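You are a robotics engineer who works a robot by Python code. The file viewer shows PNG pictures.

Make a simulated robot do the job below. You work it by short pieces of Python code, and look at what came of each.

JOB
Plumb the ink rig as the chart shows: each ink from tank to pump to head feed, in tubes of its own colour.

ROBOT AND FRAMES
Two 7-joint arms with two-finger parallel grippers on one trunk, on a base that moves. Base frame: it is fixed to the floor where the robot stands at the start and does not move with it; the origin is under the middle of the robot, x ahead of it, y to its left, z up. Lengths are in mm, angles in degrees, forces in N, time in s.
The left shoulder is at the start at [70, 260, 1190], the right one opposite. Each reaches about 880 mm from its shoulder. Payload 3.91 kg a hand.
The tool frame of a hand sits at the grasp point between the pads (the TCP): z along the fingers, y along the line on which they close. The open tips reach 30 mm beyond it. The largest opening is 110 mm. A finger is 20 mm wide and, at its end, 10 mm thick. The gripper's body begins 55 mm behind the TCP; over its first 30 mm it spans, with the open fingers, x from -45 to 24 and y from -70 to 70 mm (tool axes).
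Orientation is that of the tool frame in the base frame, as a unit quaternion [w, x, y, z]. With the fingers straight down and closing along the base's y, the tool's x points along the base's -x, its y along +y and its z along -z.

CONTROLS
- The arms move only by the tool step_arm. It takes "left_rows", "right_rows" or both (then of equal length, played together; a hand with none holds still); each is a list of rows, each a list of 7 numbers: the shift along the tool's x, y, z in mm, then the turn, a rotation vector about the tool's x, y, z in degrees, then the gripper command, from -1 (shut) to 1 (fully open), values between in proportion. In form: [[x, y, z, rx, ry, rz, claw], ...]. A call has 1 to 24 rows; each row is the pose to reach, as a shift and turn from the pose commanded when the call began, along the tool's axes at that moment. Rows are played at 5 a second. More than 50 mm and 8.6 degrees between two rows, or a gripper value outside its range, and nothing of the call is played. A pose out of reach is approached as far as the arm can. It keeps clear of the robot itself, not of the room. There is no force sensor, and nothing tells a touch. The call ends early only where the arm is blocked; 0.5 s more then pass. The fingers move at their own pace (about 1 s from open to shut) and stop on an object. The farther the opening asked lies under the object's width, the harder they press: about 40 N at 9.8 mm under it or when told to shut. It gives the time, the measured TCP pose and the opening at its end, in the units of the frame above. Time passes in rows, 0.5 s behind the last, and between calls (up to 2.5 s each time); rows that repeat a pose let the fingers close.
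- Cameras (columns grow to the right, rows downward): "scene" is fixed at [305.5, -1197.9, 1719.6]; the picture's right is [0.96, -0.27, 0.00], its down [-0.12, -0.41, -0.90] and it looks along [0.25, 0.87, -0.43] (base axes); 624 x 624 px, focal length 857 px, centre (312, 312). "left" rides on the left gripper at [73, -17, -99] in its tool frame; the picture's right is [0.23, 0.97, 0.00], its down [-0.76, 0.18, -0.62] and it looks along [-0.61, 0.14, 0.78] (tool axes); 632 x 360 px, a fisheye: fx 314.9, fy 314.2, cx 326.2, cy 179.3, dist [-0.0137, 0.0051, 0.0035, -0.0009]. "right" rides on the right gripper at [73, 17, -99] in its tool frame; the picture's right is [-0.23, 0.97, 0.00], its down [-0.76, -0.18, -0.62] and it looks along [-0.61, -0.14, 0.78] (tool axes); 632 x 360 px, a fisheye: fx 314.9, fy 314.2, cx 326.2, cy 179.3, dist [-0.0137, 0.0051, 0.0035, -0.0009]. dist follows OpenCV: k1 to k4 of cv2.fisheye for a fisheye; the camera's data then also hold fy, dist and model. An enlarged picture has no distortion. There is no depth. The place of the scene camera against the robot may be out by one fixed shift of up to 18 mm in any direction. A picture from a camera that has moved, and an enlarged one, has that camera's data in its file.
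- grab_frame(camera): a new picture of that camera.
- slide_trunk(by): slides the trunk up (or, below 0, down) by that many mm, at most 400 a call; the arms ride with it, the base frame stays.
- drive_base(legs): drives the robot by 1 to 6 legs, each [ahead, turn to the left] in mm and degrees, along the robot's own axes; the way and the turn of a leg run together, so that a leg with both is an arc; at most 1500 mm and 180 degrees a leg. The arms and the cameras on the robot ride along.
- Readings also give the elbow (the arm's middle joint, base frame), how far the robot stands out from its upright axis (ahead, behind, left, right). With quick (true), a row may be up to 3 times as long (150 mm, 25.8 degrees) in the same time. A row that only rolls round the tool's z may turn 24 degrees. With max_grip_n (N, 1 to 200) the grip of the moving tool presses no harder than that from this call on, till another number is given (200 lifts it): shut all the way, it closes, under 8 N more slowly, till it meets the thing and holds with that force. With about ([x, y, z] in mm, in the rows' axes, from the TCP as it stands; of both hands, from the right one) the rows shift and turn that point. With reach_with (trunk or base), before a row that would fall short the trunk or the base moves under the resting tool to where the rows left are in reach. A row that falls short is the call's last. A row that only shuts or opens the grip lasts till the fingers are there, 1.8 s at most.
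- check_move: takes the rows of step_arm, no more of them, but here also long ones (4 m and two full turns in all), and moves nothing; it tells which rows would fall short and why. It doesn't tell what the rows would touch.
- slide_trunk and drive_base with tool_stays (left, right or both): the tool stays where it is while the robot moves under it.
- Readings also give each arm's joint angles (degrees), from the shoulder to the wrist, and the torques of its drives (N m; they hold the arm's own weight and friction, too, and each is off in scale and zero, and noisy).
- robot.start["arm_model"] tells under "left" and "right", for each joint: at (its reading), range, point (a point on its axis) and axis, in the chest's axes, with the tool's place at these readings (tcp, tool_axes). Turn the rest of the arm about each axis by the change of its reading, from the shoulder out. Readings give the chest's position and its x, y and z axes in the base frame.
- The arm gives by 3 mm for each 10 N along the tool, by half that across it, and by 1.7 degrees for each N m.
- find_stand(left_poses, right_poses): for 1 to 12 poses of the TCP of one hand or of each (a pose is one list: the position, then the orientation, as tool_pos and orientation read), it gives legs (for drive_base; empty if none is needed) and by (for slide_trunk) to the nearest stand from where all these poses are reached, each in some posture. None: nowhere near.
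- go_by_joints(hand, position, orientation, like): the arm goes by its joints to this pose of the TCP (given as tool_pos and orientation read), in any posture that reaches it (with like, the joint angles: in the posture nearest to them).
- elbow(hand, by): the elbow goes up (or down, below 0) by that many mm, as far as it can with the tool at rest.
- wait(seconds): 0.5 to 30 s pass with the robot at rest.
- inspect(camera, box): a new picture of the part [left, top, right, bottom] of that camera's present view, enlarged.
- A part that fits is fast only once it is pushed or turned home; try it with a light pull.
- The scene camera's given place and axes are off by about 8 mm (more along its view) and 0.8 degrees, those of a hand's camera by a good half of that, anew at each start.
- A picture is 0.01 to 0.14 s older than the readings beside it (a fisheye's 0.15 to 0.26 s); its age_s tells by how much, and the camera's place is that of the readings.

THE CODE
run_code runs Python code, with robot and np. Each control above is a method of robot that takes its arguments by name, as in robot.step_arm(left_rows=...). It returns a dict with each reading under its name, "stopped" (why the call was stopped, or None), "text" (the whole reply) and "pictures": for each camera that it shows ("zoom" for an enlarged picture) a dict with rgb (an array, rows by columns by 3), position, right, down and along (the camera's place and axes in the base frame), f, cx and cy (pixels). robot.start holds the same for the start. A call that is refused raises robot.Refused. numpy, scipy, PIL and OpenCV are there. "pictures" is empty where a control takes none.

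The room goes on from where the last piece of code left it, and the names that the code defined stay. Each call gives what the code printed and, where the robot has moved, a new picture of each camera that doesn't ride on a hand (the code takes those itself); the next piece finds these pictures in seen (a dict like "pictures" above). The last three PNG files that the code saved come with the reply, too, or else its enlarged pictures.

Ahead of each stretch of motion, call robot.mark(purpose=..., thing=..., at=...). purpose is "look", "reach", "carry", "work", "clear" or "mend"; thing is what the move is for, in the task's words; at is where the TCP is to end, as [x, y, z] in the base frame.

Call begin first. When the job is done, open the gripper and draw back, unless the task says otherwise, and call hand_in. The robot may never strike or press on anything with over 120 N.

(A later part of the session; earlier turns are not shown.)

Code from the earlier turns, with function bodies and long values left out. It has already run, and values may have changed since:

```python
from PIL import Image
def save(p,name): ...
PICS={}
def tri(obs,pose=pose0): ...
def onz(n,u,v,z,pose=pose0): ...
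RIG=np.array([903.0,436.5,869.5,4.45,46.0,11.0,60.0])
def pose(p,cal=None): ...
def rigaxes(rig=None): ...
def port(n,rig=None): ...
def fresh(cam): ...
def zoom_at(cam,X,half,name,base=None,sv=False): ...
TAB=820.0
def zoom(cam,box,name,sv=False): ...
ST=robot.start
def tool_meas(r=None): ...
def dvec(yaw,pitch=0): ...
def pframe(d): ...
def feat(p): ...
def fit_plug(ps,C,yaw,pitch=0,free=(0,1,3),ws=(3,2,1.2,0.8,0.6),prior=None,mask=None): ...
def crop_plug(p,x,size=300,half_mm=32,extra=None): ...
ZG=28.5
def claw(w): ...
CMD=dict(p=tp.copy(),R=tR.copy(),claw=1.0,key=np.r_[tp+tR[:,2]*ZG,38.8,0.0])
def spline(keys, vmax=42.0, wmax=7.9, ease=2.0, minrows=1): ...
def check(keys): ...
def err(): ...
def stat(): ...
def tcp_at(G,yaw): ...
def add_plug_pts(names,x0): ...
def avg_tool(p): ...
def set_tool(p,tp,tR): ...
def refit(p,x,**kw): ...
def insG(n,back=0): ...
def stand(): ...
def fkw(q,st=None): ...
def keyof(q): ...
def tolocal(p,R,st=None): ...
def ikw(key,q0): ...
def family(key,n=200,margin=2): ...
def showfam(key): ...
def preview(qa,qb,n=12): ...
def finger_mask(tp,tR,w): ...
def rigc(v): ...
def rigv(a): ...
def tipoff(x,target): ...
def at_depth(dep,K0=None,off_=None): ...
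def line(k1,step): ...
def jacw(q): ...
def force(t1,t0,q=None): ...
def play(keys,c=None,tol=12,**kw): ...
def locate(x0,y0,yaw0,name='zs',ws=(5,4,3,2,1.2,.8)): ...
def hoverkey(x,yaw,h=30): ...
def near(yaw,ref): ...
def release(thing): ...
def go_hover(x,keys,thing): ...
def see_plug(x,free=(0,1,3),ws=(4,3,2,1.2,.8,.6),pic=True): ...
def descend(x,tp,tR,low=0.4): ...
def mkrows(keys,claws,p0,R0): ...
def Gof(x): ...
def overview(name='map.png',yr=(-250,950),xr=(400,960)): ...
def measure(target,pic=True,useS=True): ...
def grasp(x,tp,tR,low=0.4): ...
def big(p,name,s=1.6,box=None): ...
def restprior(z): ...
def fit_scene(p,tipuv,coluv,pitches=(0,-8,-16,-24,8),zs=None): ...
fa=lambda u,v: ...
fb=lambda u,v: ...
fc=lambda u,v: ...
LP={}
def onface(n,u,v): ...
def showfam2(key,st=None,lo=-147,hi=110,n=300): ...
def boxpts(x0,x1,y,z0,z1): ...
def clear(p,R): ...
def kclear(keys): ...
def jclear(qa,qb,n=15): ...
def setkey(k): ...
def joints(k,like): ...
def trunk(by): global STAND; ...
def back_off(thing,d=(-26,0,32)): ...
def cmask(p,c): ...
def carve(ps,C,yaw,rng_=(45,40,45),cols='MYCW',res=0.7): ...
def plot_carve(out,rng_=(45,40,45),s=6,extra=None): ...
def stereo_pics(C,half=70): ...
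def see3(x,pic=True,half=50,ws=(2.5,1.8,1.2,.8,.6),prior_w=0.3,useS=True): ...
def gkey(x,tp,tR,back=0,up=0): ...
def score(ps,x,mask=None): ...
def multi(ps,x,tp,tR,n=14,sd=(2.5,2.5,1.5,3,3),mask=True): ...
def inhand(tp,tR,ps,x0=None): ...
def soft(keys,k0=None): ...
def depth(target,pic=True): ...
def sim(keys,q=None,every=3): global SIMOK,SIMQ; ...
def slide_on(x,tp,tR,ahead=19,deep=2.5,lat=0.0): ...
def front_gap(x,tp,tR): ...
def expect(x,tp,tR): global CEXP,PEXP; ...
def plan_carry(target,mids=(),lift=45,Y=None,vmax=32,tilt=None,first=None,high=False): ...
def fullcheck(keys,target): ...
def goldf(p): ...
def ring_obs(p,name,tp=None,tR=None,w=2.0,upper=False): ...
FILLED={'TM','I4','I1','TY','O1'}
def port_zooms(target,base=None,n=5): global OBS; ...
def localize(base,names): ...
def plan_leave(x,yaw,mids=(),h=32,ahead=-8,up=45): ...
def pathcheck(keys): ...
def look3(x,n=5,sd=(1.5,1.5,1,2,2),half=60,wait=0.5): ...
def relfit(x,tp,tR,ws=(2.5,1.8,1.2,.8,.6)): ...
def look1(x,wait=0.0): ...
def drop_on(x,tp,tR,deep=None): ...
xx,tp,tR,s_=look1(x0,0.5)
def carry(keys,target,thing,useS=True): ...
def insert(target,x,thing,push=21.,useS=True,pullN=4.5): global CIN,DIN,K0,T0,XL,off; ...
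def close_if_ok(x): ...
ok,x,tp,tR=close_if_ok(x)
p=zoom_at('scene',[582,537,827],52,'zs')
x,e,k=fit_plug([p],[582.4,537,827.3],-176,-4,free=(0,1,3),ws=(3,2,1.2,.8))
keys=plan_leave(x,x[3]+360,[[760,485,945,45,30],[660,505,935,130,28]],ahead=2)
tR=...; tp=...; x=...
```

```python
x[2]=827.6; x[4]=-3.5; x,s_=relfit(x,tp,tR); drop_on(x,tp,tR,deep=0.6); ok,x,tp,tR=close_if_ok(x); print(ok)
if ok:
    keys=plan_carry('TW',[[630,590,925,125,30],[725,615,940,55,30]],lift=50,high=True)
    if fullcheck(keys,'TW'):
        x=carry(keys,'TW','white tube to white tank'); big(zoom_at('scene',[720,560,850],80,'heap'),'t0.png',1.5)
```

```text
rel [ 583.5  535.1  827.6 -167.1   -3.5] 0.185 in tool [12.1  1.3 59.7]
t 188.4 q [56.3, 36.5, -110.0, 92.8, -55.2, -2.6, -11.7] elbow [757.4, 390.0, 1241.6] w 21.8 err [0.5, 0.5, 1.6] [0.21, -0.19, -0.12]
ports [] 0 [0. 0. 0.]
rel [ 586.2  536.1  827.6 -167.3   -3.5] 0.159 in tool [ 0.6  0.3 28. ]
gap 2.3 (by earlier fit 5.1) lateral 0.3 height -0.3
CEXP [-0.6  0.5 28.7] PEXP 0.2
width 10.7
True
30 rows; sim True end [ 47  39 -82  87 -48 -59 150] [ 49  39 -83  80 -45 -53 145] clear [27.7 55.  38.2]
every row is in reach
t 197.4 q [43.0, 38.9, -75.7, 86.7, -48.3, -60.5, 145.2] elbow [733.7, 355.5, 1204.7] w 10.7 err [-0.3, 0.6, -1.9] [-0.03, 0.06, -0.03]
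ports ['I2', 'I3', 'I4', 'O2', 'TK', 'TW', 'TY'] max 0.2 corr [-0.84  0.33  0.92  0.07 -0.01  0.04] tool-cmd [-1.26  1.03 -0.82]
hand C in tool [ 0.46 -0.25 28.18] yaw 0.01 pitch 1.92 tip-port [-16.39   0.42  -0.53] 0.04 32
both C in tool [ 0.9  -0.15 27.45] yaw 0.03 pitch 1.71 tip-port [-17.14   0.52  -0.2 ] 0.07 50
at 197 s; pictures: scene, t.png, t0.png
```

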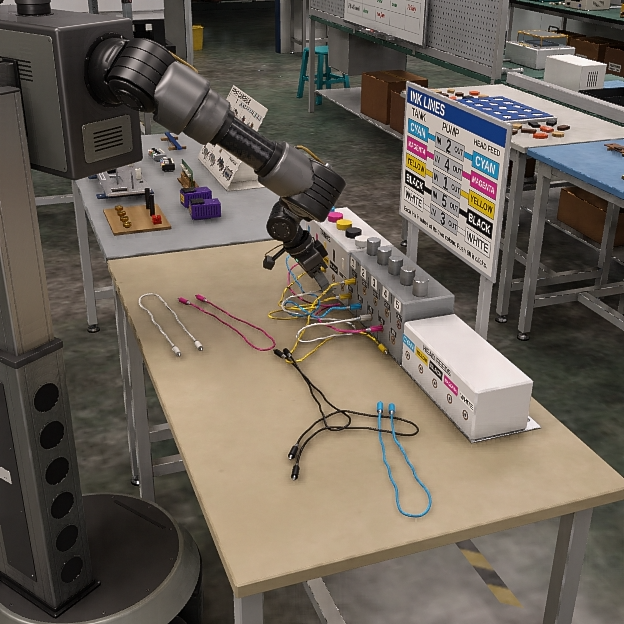

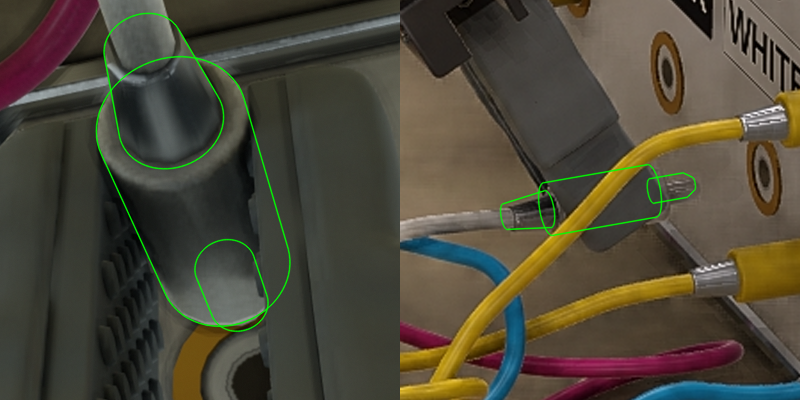

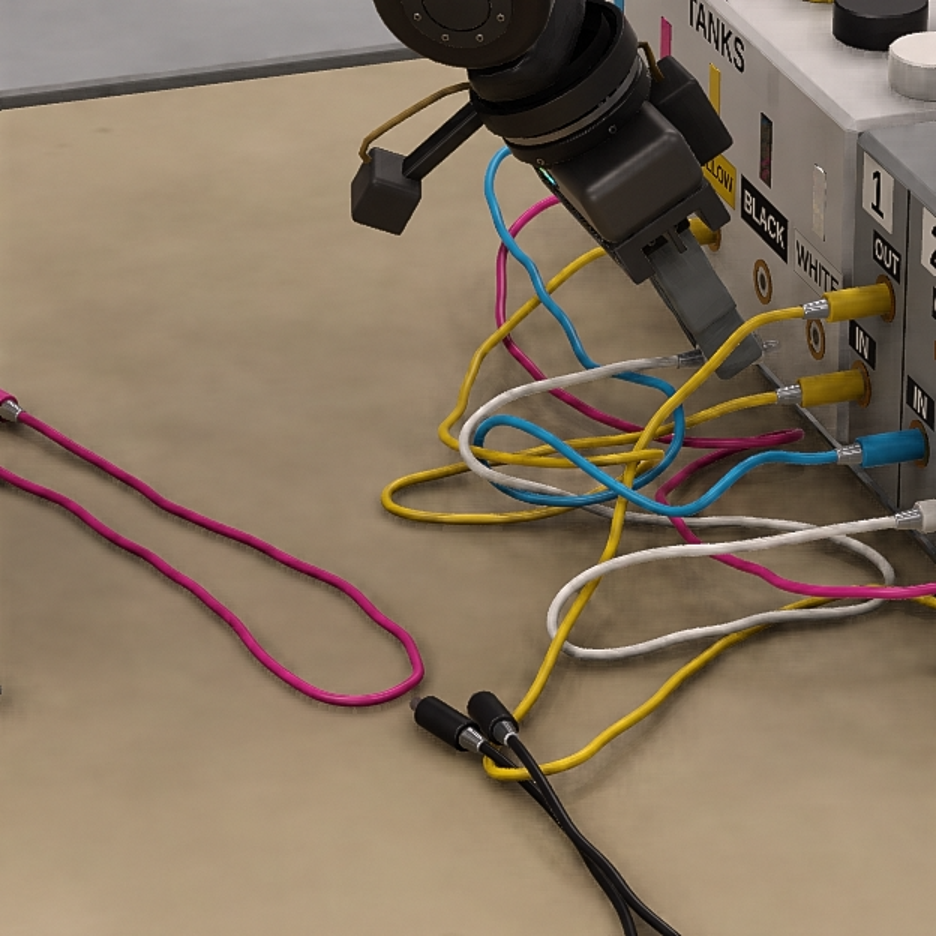

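```python
print(insert('TW',x,'white tube into white tank')); overview()
big(zoom('scene',[255,335,359,439],'hb'),'t1.png',1.5); big(zoom('scene',[280,385,440,500],'hc'),'t2.png',1.5,(0,80,624,540))
```

```text
at mouth [-5.46, -0.06, 0.51] pitch 0.0 7 0.2
at mouth [-0.74, 0.23, 0.5] pitch 0.1 7 0.3
tip-port [8.52 0.24 0.41] pitch -1.36 | F [20.83  1.82  1.28] ports 3 0.3
NOT home
t 200.6 q [45.0, 38.4, -73.6, 80.1, -49.7, -53.3, 141.1] elbow [742.1, 359.6, 1211.7] w 10.7 err [-11.3, -0.1, 0.7] [-0.36, 1.54, 0.36]
False
at 201 s; pictures: scene, map.png, t1.png, t2.png
```

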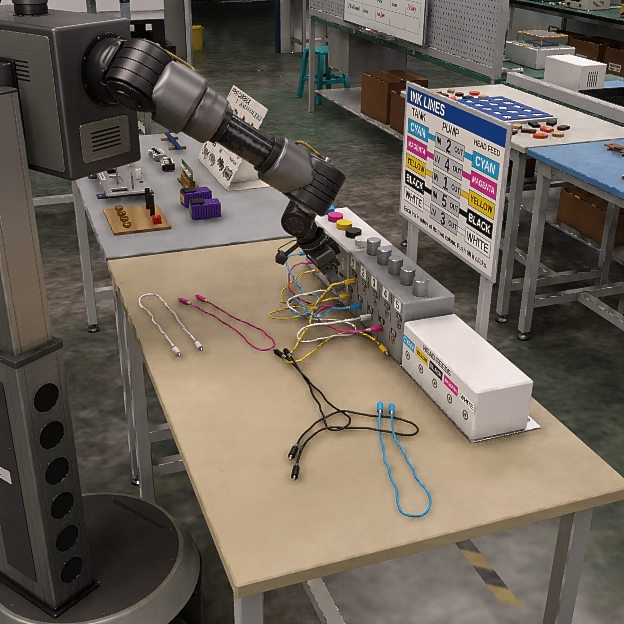

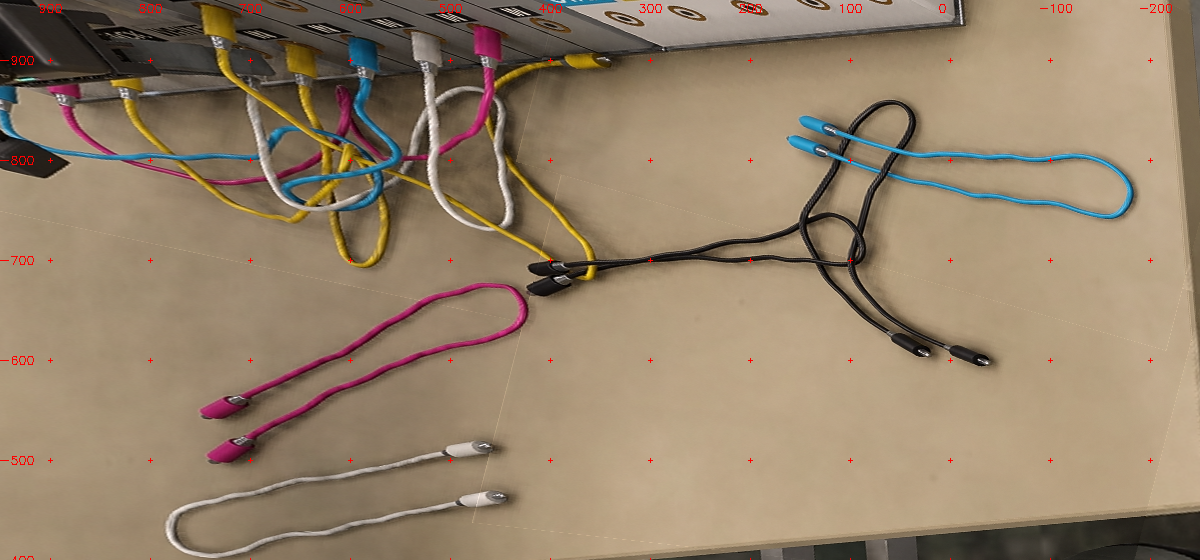

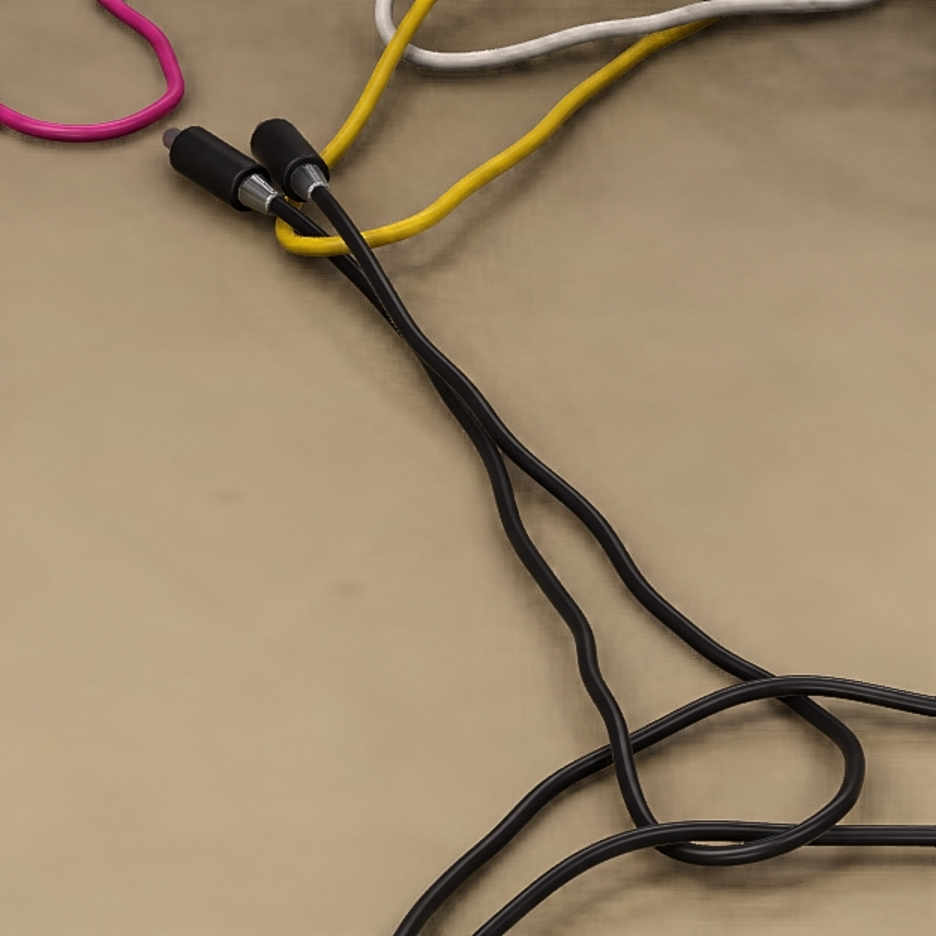

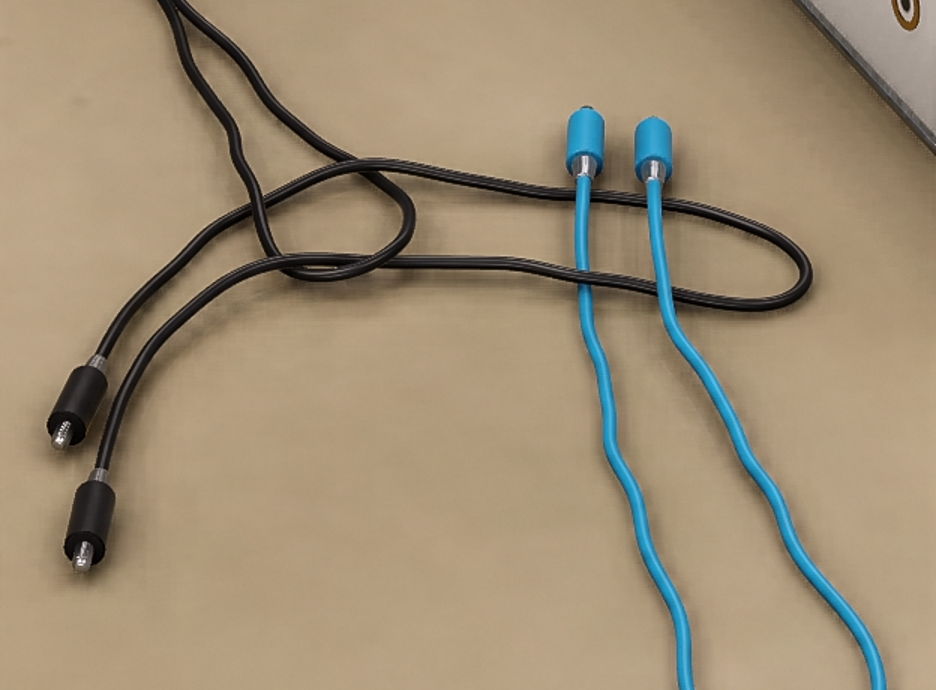

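```python
d=depth('TW'); p=zoom_at('right',port('TW')-rigaxes()[0]*5,30,'hand',sv=True)
```

```text
tip-port [8.53 0.24 0.41] pitch -1.36 | F [20.83  1.82  1.28] ports 3 0.3
at 201 s; pictures: t.png, hand.png
```

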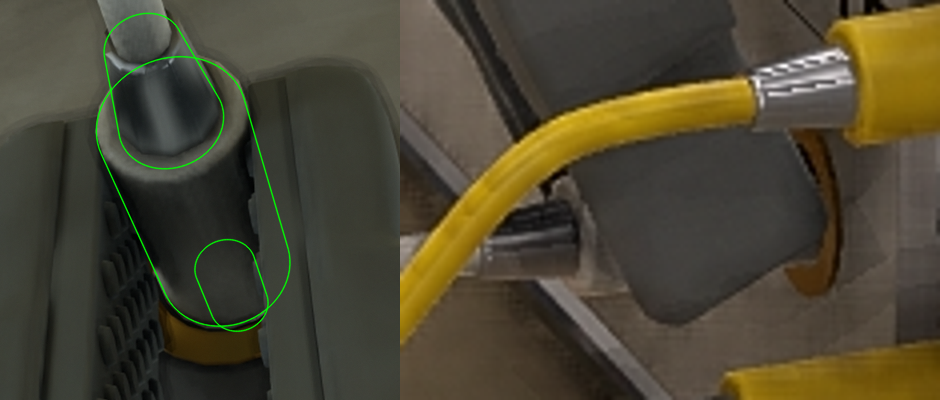

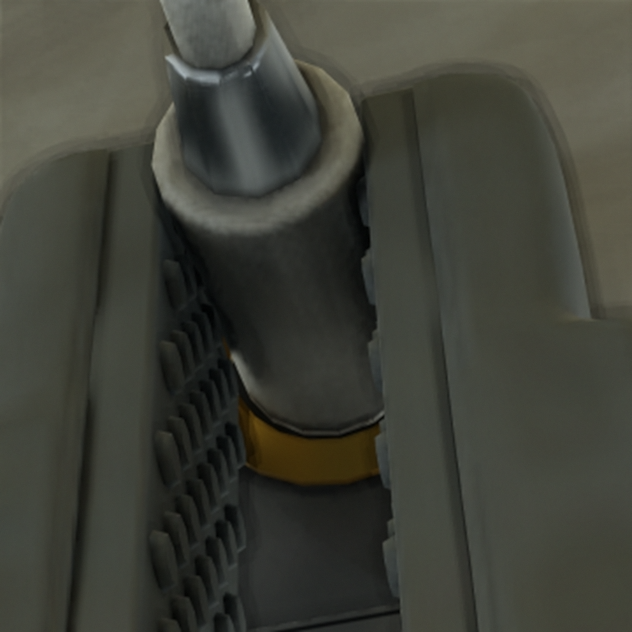

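```python
play([at_depth(v) for v in [15,8.5,6]],tol=18); d2=depth('TW')
if d2[0]>d[0]-0.5: FILLED.add('TW')
print(FILLED)
```

```text
tip-port [9.01 0.23 0.79] pitch 0.23 | F [-5.89  0.08  5.33] ports 3 0.2
{'I1', 'TY', 'I4', 'TM', 'TC', 'TW', 'O1', 'I2', 'I3'}
at 201 s; pictures: scene, t.png
```

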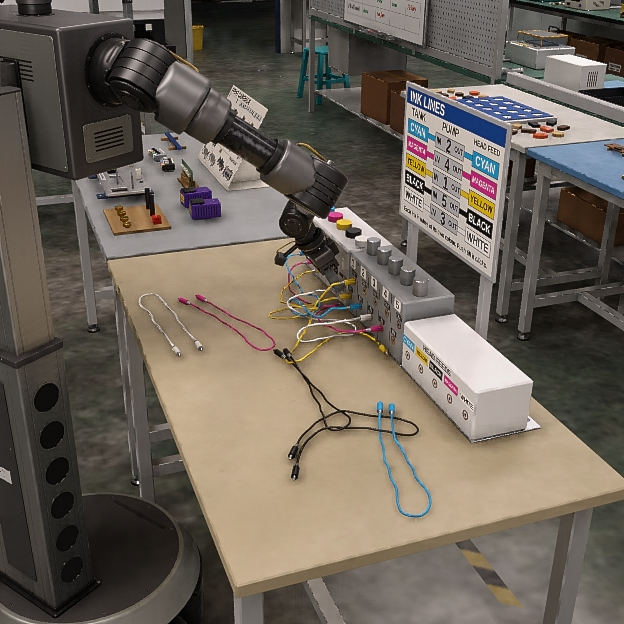

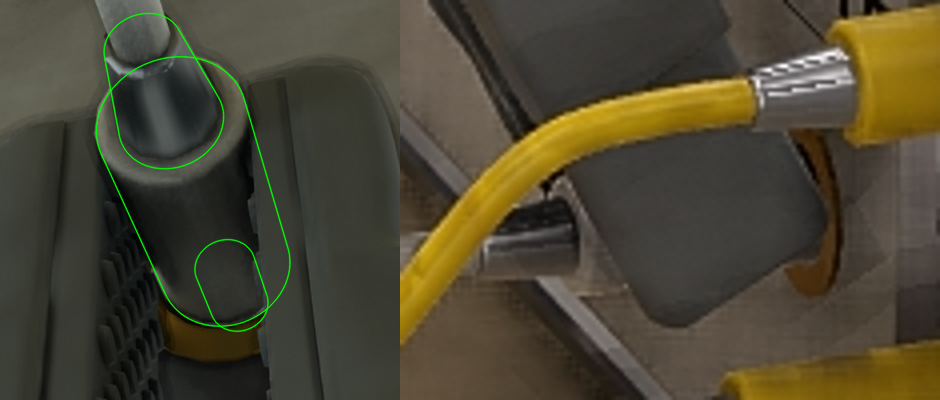

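```python
f15=lambda u,v:(u/1.5,v/1.5)
for n,a,b,pits in [('KAlo',f15(168,130),f15(275,205),(0,)),('KAhi',f15(262,122),f15(318,188),(-8,0))]:
    x,e,k=fit_scene('hb',a,b,pits); LP[n]=x; print(n,x,round(e,2),k)
x=LP['KAhi'].copy()
keys=plan_leave(x,x[3],[[760,540,950,40,30]],ahead=8,h=36)
if pathcheck(keys):
    release('white tube in white tank'); WOPEN=17; go_hover(x,keys,'black tube, first plug'); x,tp,tR=look3(x)
    xl,e,k=fit_plug([PICS['hand'],PICS['side']],LP['KAlo'][:3],LP['KAlo'][3],0,free=(0,1,3),ws=(3,2,1.2,.8)); F=pframe(dvec(x[3])); print('lo',xl,[(xl[:3]+dvec(xl[3])*s-x[:3])@F for s in(-12.5,0,12.5,22.5)])
    big(PICS['hand'],'t0.png',1.2)
```

```text
KAlo [673.4 397.1 826.6 112.   -0.7] 0.05 96
KAhi [690.1 394.9 827.8  93.9  -6.7] 0.07 99
16 rows; sim True [ 20  76 -80 108 -15 -13  43] clear [63.9 56.6 38.6]
every row is in reach
t 205.9 q [18.3, 75.8, -78.5, 108.9, -16.0, -13.4, 43.4] elbow [687.6, 129.4, 1311.6] w 16.9 err [-0.6, 1.2, -0.0] [0.14, -0.03, -0.11]
ports ['I1', 'I2', 'I3', 'I4', 'O2', 'O3'] 0.2 [-0.5  0.5 -0. ]
0.16 [688.6 388.6 831.1  93.3  -7.2] in tool [25.8  1.7 54.7]
0.16 [688.6 388.6 831.1  93.3  -7.2] in tool [25.8  1.7 54.7]
0.16 [688.6 388.6 831.1  93.3  -7.2] in tool [25.8  1.7 54.7]
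lo [673.1 396.5 826.6 110.8   0. ] [array([-3.1, 11.3, -4.6]), array([ 8.8, 15.1, -4.6]), array([20.7, 18.8, -4.6]), array([30.2, 21.9, -4.6])]
at 206 s; pictures: scene, t.png, t0.png
```

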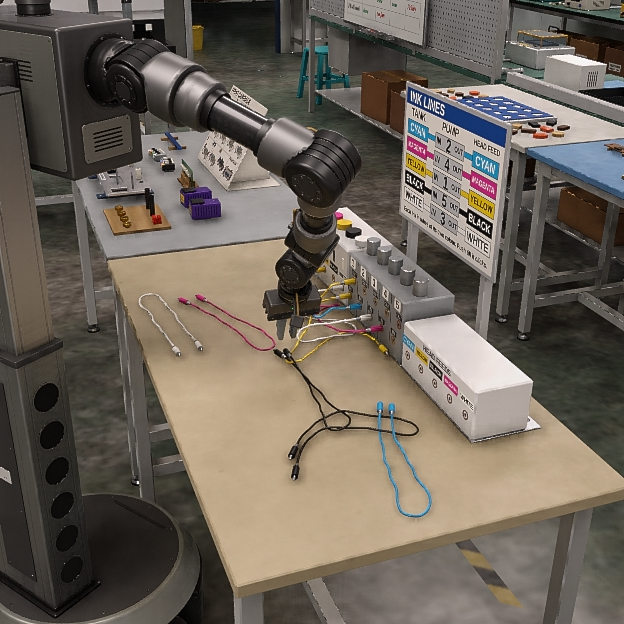

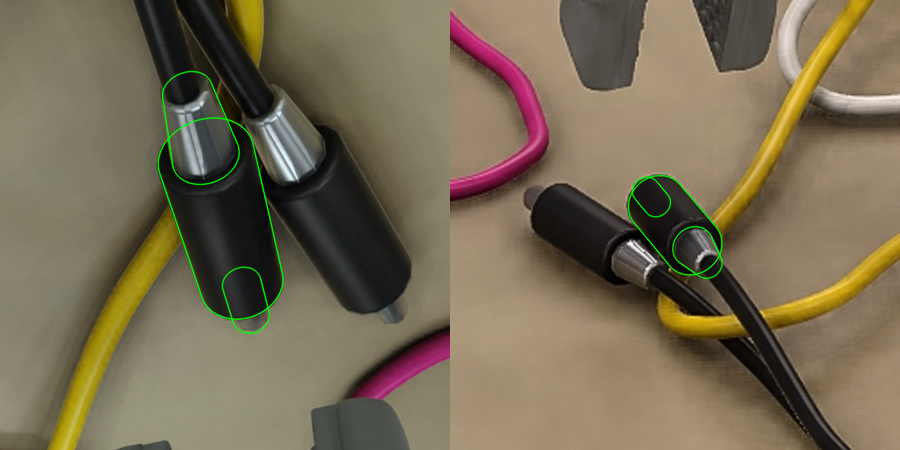

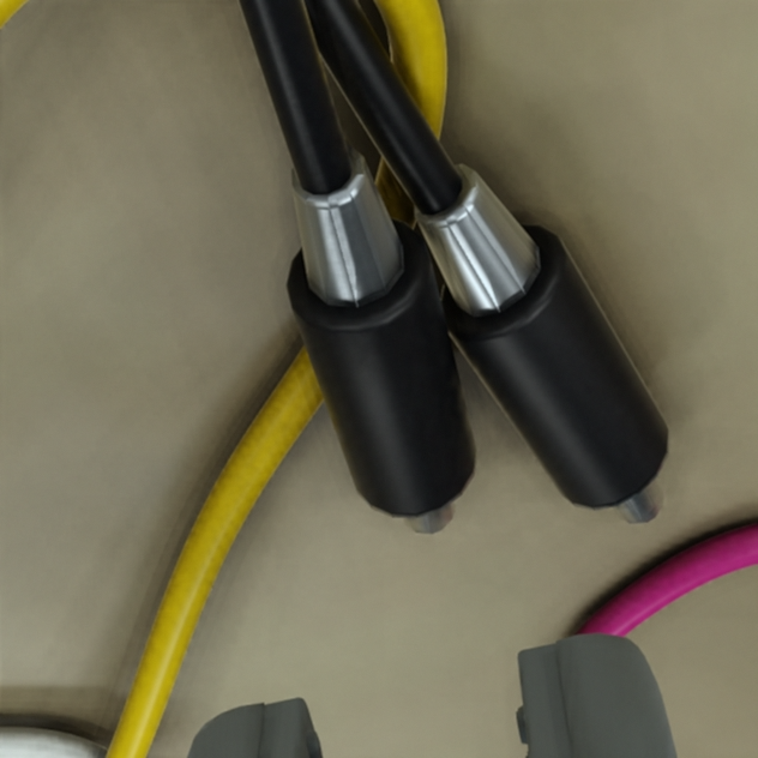

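```python
import inspect as _ins
print(ZG,TAB,RIG)
p=fresh('right'); big(p,'hand.png',2)
overview()
```

```text
28.5 820.3959661400042 [896.5 435.1 865.3   5.   47.   11.   60. ]
at 206 s; pictures: hand.png, map.png
```

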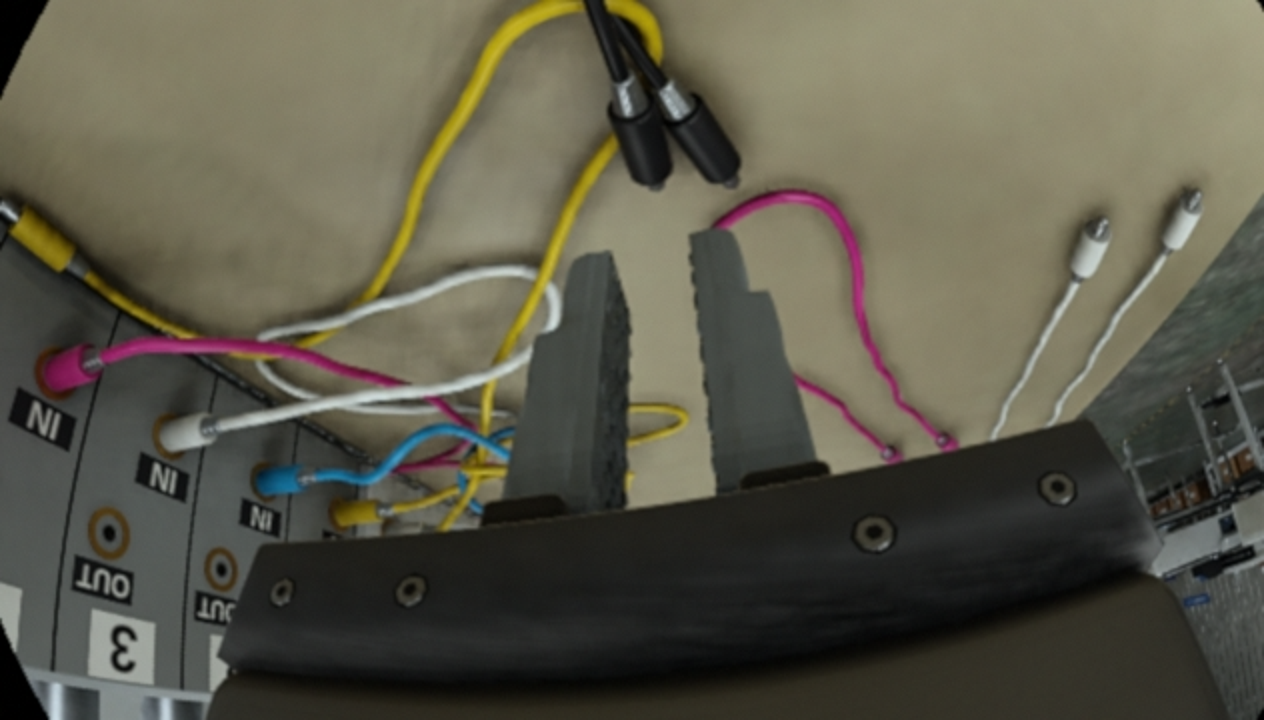

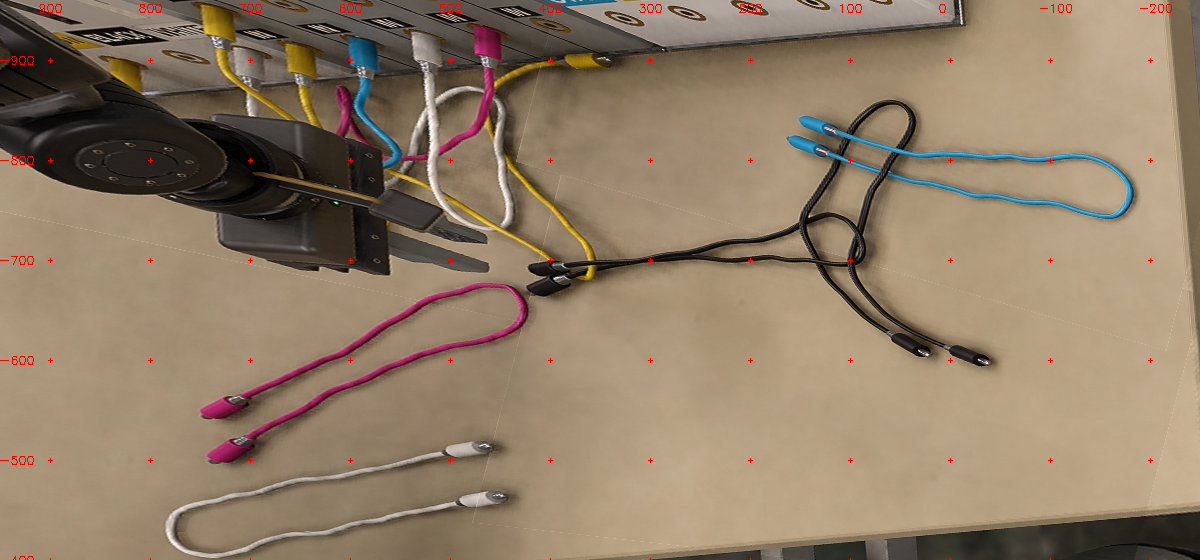

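```python
x,s_=relfit(x,tp,tR)
kf=gkey(x,tp,tR,0,-0.3); dh=dvec(x[3]); left=pframe(dh)[:,1]; print(left,kf)
def kat(a,l=0,z=0):
    k=kf.copy(); k[:3]+=dh*a+left*l+[0,0,z]; return k
ks1=list(spline([CMD['key'],kat(34,-1,11),kat(33,-1,0)],vmax=16,ease=1.5))+[kat(31.5,-1)]
ks2=[kat(30.5,-0.5),kat(29,0),kat(24),kat(16),kat(8),kat(2),kat(0.1),kat(0)]
keys=np.array(ks1+ks2); print(len(ks1),np.round(keys,1)); print(check(keys))
# where the yellow and magenta tubes lie in the plug's frame
PICS['h0']=p; set_tool(p,tp,tR)
for nm,(u,v) in dict(y1=(612,145),y2=(590,175),y3=(570,210),y4=(550,255),m1=(722,225),m2=(760,203),m3=(800,197)).items():
    X=onz('h0',u/2,v/2,TAB+2.4); print(nm,np.round([(X-x[:3])@dh,(X-x[:3])@left],1))
```

```text
rel [688.7 388.5 831.1  93.3  -7.2] 0.136 in tool [25.9  1.7 54.7]
[-1.  -0.1  0. ] [689.1 385.4 830.   93.3  22.8]
5 [[689.3 405.4 861.6  93.8  23.2]
 [688.4 416.6 850.6  93.4  22.9]
 [688.1 419.3 835.2  93.3  22.8]
 [688.2 418.4 830.   93.3  22.8]
 [688.3 416.9 830.   93.3  22.8]
 [687.8 415.9 830.   93.3  22.8]
 [687.4 414.4 830.   93.3  22.8]
 [687.7 409.4 830.   93.3  22.8]
 [688.2 401.4 830.   93.3  22.8]
 [688.6 393.4 830.   93.3  22.8]
 [689.  387.4 830.   93.3  22.8]
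 [689.1 385.5 830.   93.3  22.8]
 [689.1 385.4 830.   93.3  22.8]]
every row is in reach
y1 [10.1 -8.4]
y2 [ 19.5 -17.3]
y3 [ 32.1 -27.2]
y4 [ 51.1 -40.2]
m1 [53.4 17.1]
m2 [45.9 30.1]
m3 [46.3 43. ]
at 206 s; pictures: scene
```

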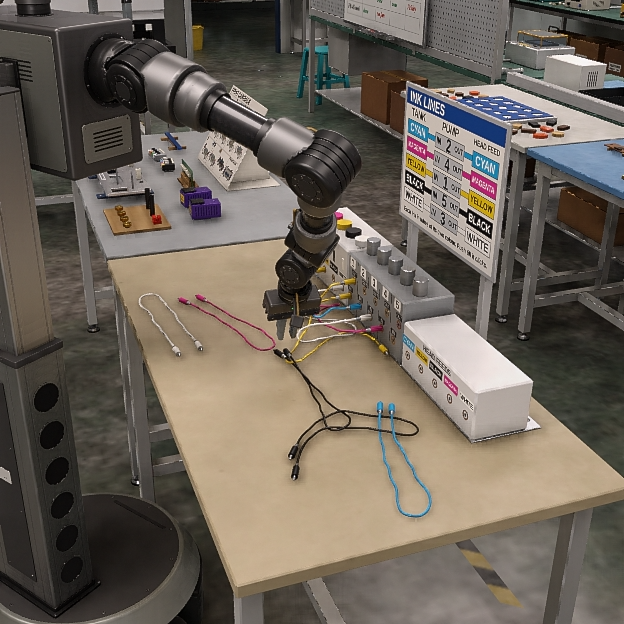

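```python
robot.mark(purpose='reach',thing='black tube, first plug',at=tcp_at(Gof(x),x[3]))
play(keys,[claw(9)]*len(ks1)+[claw(23)]*len(ks2)); stat()
xx,tp,tR,s_=look1(x,0.4)
big(fresh('right'),'hand.png',2)
print(front_gap(xx,tp,tR),(tp+tR[:,2]*ZG))
```

```text
t 209.2 q [16.7, 72.7, -81.1, 101.7, -11.8, -10.1, 41.0] elbow [684.0, 134.7, 1292.9] w 22.4 err [-0.1, 0.8, 0.6] [0.31, 0.23, 0.18]
Traceback (most recent call last):
  File "code115", line 3, in <module>
    xx,tp,tR,s_=look1(x,0.4)
                ~~~~~^^^^^^^
  File "code98", line 9, in look1
    if wait: upd(robot.wait(seconds=wait))
                 ~~~~~~~~~~^^^^^^^^^^^^^^
Refused: 0.4 is not a number from 0.5 to 30
at 210 s; pictures: scene
```

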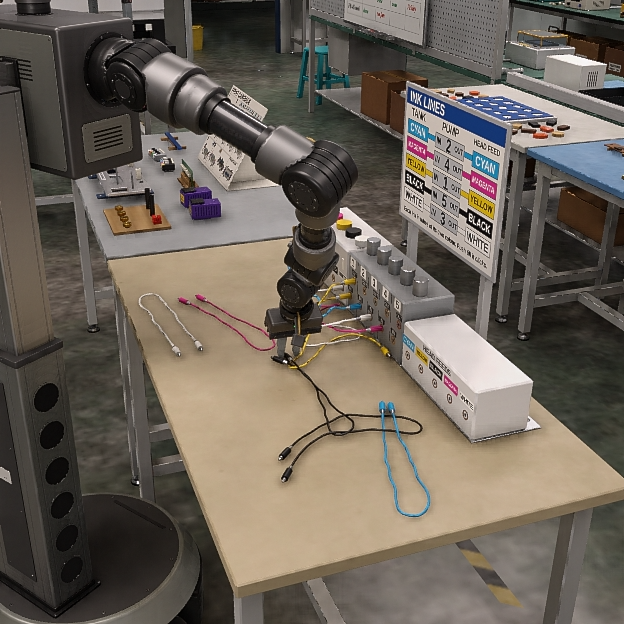

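```python
xx,tp,tR,s_=look1(x,0)
big(fresh('right'),'hand.png',2)
print(front_gap(xx,tp,tR),(tp+tR[:,2]*ZG))
```

```text
ports ['I4', 'O3'] 0.2 [-0.3 -0.1  0. ]
Traceback (most recent call last):
  File "code98", line 10, in look1
    p,zs,tp,tR,base=stereo_pics(x[:3],55); xx,s_=relfit(x,tp,tR); Image.fromarray(np.hstack([crop_plug(p,xx,450,30),crop_plug(zs,xx,450,45)])).save('t.png'); return xx,tp,tR,s_
                                                 ~~~~~~^^^^^^^^^
  File "code98", line 6, in relfit
    xx,e,k=fit_plug([p],x0[:3],x0[3],x0[4],free=(0,1,3),ws=ws,mask=m); res.append((score([p],xx,m),xx))
           ~~~~~~~~^^^^^^^^^^^^^^^^^^^^^^^^^^^^^^^^^^^^^^^^^^^^^^^^^^
  File "code22", line 64, in fit_plug
    s=least_squares(f,x[free],loss='cauchy',f_scale=max(0.15,w/5)); x[free]=s.x
  File "code22", line 63, in f
    return np.concatenate(r)
           ~~~~~~~~~~~~~~^^^
ValueError: need at least one array to concatenate
at 210 s; pictures: 1034_zoom.png, 1035_zoom.png, 1037_zoom.png
```

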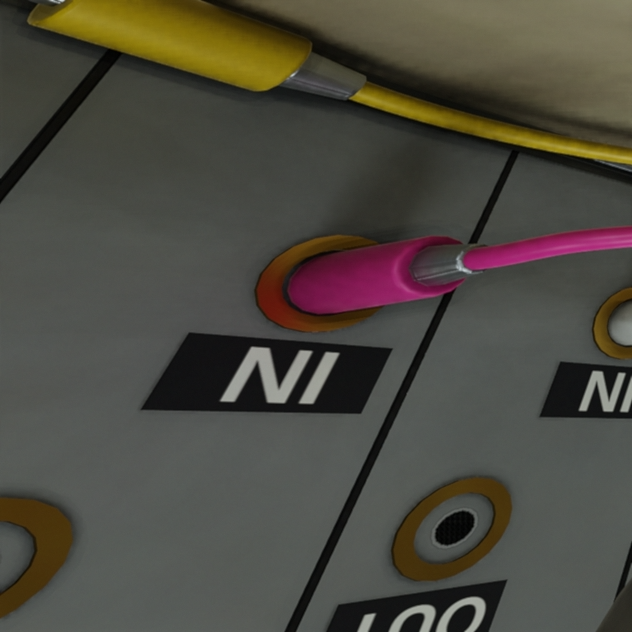

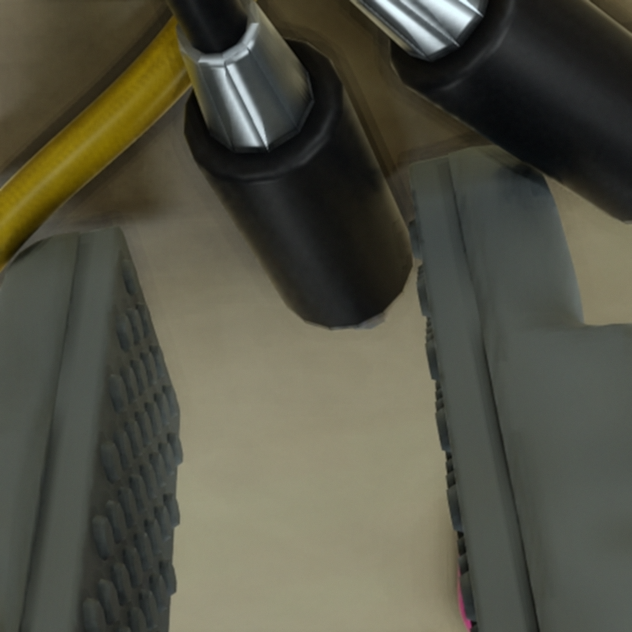

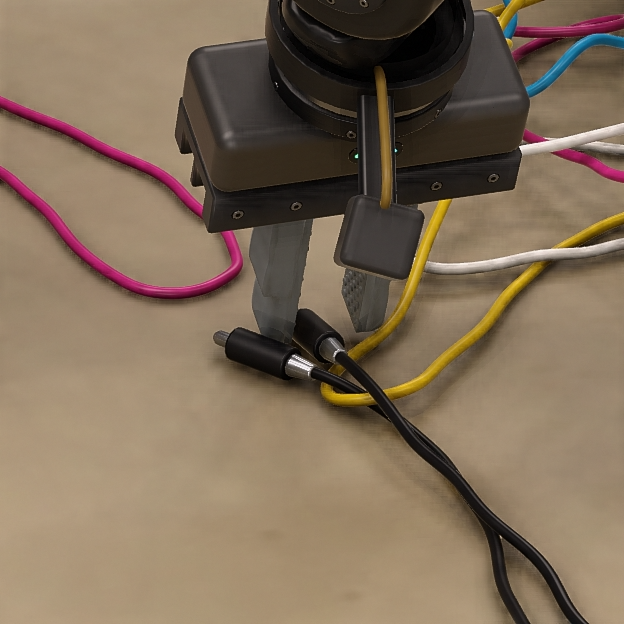

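```python
p=PICS['hand']; zs=PICS['side']
tp,tR=tool_meas()
print(tp,tR,CMD['key'])
A=tri([('hand',255,125),('side',331,344)]) if False else None
for z in (827,830,832):
    print(z,onz('hand',258,115,z),onz('hand',355,262,z))
```

```text
[689.6 375.2 856.8] [[ 0.1 -1.  -0. ]
 [-0.9 -0.1  0.4]
 [-0.4  0.  -0.9]] [689.1 385.4 830.   93.3  22.8]
827 [687.6 370.  827. ] [682.3 390.4 827. ]
830 [687.3 366.6 830. ] [682.2 386.4 830. ]
832 [687.2 364.4 832. ] [682.1 383.8 832. ]
at 210 s; pictures: none, as the robot has not moved
```

```python
print(tri([('hand',215,35),('side',341,355)]), tri([('hand',262,120),('side',329,344)]))
x0=np.array([684.8,378,828.5,104,-7.])
x=multi([p,zs],x0,tp,tR,n=14,sd=(1.5,2,1.5,3,4))
xl,e,k=fit_scene('side',(215,337),(313,374)); print(xl,e,k)
Image.fromarray(np.hstack([crop_plug(p,x,450,30),crop_plug(zs,x,450,45),crop_plug(zs,xl,450,45)])).save('t.png')
print(front_gap(x,tp,tR))
```

```text
(array([688.1, 315.9, 869. ]), [3.8, 3.8]) (array([685.5, 317.1, 873. ]), [2.6, 2.6])
0.166 [686.2 374.6 828.8  99.2  -7.5] in tool [11.3  3.4 25.6]
0.166 [686.2 374.6 828.8  99.1  -7.5] in tool [11.3  3.4 25.6]
0.166 [686.2 374.6 828.8  99.1  -7.5] in tool [11.3  3.4 25.6]
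[666.  370.7 826.5 129.1   0.4] 0.039764384991781976 92
-7.647465690303989
at 210 s; pictures: t.png
```

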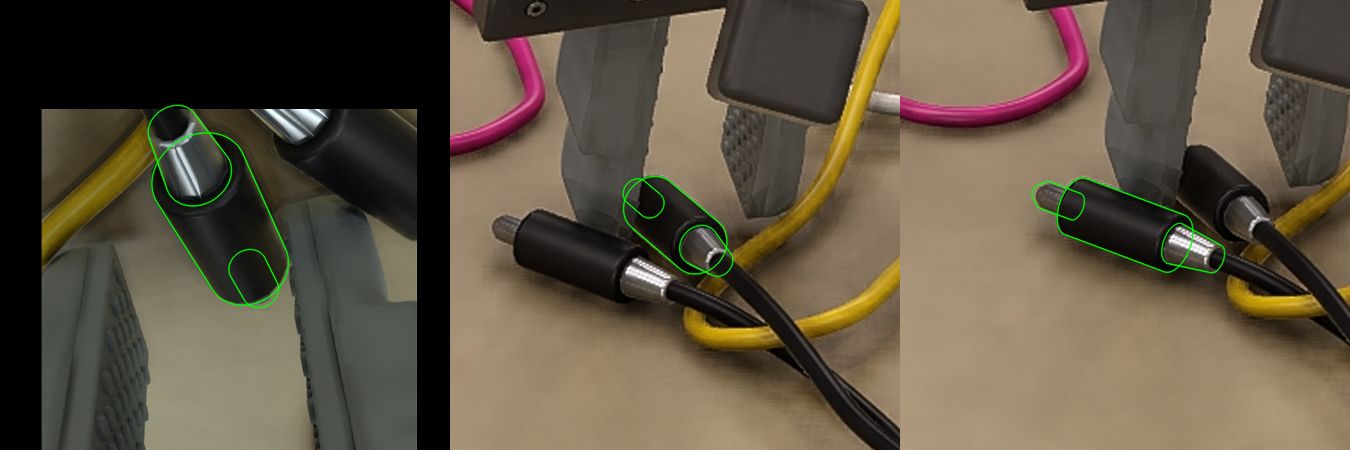

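```python
for uv in [(375,340),(400,315),(415,280),(428,240),(240,265),(215,290)]:
    print(uv,onz('side',*uv,TAB+2.4,pose))
k0=CMD['key'].copy()
k1=k0+[-3.6,1.5,-1.2,2,0]
robot.mark(purpose='mend',thing='black tube, first plug: draw it clear of the other plug',at=tcp_at(k1[:3]+[0,38,0],95))
play([k0+(k1-k0)*0.6,k1,k1],[claw(18),-1.0,-1.0]); stat()
if 9.5<ST['right_width']<13.5:
    k2=k1+[0.5,38,1.0,-2,3]
    play(soft(spline([k1,k1+[0.2,18,3,-1,1.5],k2],vmax=14))); stat()
    x0=x+[0,39.5,-1,-4,3]
    x,tp,tR=look3(x0,n=8,sd=(1.5,2,1.5,3,4))
    big(fresh('right'),'hand.png',2)
```

```text
(375, 340) [708.5 377.1 822.8]
(400, 315) [721.9 392.9 822.8]
(415, 280) [733.9 417.4 822.8]
(428, 240) [746.5 446.5 822.8]
(240, 265) [674.4 444.6 822.8]
(215, 290) [661.3 428.  822.8]
t 210.8 q [16.9, 72.3, -81.2, 101.6, -12.5, -10.0, 39.6] elbow [682.7, 135.7, 1290.4] w 10.7 err [1.1, 0.1, -0.8] [0.07, 0.14, -0.19]
t 212.3 q [17.9, 69.4, -79.9, 102.4, -12.8, -12.1, 41.7] elbow [685.3, 148.2, 1277.7] w 10.7 err [-0.2, 1.7, 0.4] [-0.28, 0.0, 0.32]
ports ['I3', 'O2', 'O3'] 0.2 [-0.1 -0.2 -0.3]
0.144 [686.2 414.7 829.4  93.1  -5. ] in tool [10.  -0.1 24.1]
0.144 [686.2 414.7 829.4  93.1  -5.1] in tool [10.  -0.1 24.1]
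0.148 [686.2 414.6 829.4  93.1  -5. ] in tool [10.  -0.1 24.1]
at 213 s; pictures: scene, t.png, hand.png
```

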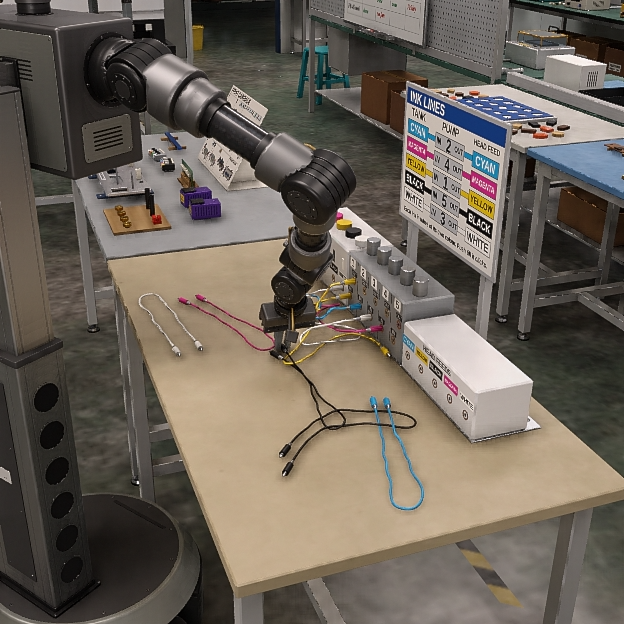

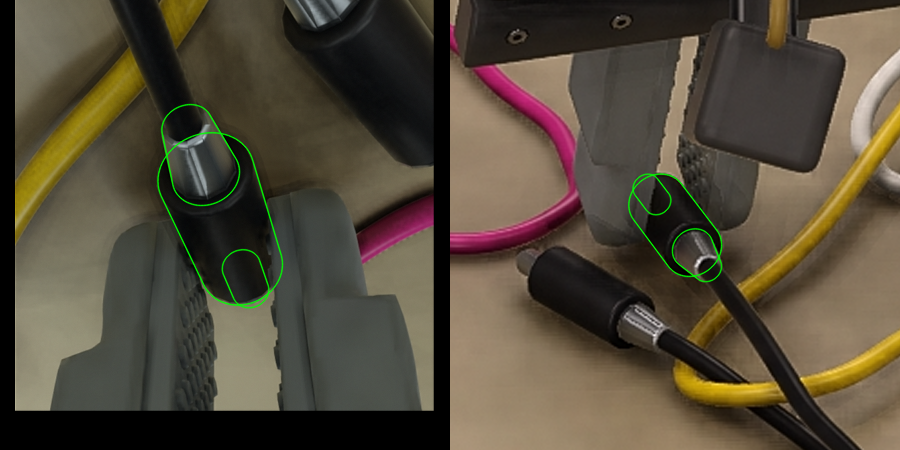

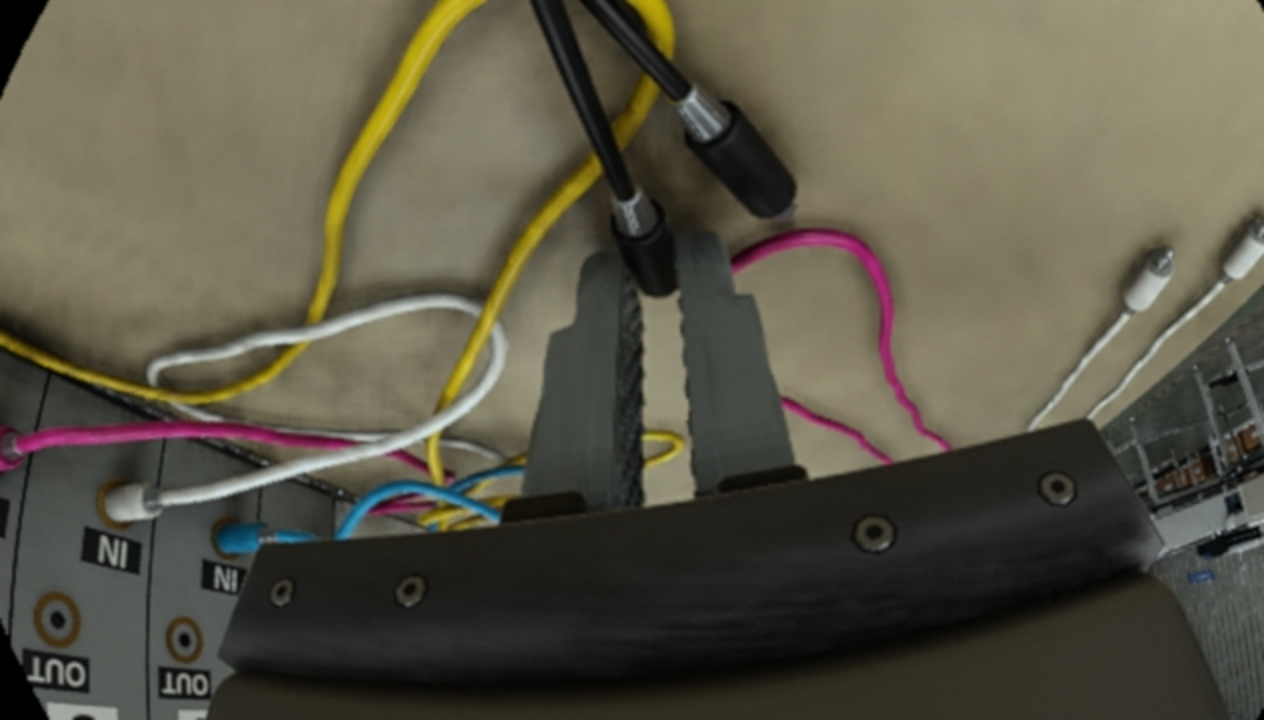

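```python
save(PICS['side'],'side.png')
pz=PICS['side']
best=None
for X0 in ([664,398,826.5],[666,400,826.5],[665,395,826.5],[662,402,826.5]):
    xl_,e,k=fit_plug([pz],X0,124,0,ws=(4,3,2,1.2,.8)); 
    if best is None or e<best[0]: best=(e,xl_,k)
xl=best[1]; print(best)
dh=dvec(x[3]); left=pframe(dh)[:,1]; dl=dvec(xl[3]); nl=pframe(dl)[:,1]
for s in (-12.5,0,12.5):
    E=xl[:3]+dl*s-nl*6-x[:3]; print(s,np.round([E@dh,E@left],1))
Image.fromarray(crop_plug(pz,xl,450,45)).save('t.png')
```

```text
(0.06685843674993672, array([664.4, 394.6, 826.5, 115.8,   0. ]), 93)
-12.5 [-28.1  12.5]
0 [-16.5  17.4]
12.5 [-5.  22.2]
at 213 s; pictures: side.png, t.png
```

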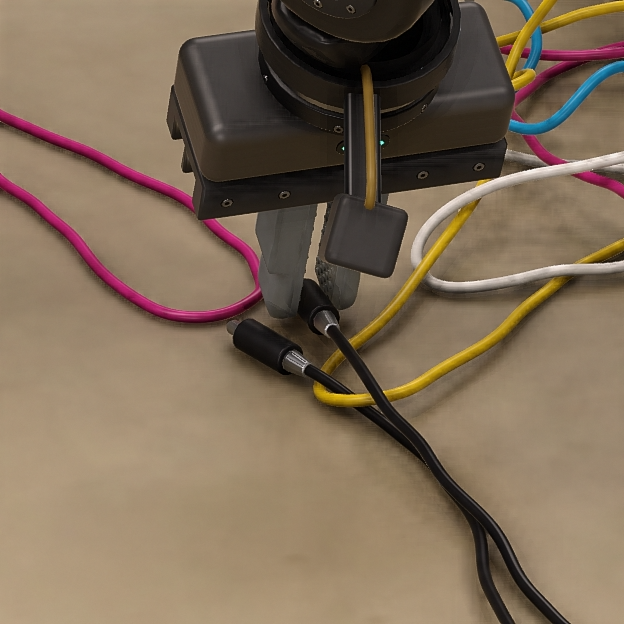

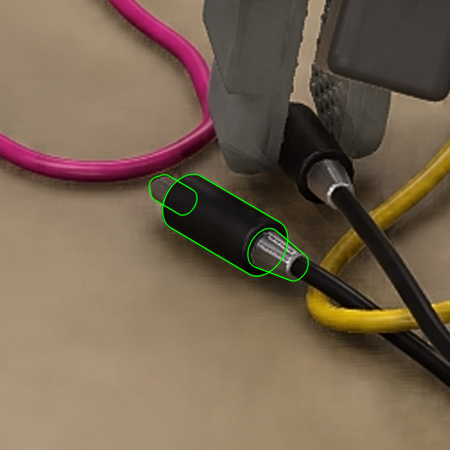

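```python
xr=x.copy(); xr[2]=827.8
kf=gkey(xr,tp,tR,0.5,-0.3); kf[4]=26; k0=CMD['key'].copy(); print(k0,kf)
robot.mark(purpose='reach',thing='black tube, first plug',at=tcp_at(kf[:3],kf[3]))
play([k0]+soft([k0+(kf-k0)*a for a in (0.3,0.75,1)]),claw(17)); stat()
x,tp,tR=look3(xr,n=8,sd=(1.5,2,1.5,3,4))
print(front_gap(x,tp,tR),(tp+tR[:,2]*ZG))
```

```text
[686.  424.9 829.8  93.3  25.8] [686.8 411.6 827.7  93.1  26. ]
t 214.8 q [16.2, 70.4, -80.0, 101.5, -10.4, -10.2, 40.8] elbow [683.5, 141.3, 1280.1] w 16.6 err [-0.5, 0.5, -0.2] [-0.06, -0.25, -0.21]
ports ['I3', 'I4', 'O3'] 0.2 [-0.   1.   0.3]
0.152 [686.3 409.9 829.2  92.8  -9.2] in tool [ 1.6  0.4 26.3]
0.152 [686.3 409.9 829.2  92.8  -9.2] in tool [ 1.6  0.4 26.3]
0.152 [686.3 409.9 829.2  92.8  -9.2] in tool [ 1.6  0.4 26.3]
0.9025753332218027 [686.6 412.3 827.9]
at 215 s; pictures: scene, t.png
```

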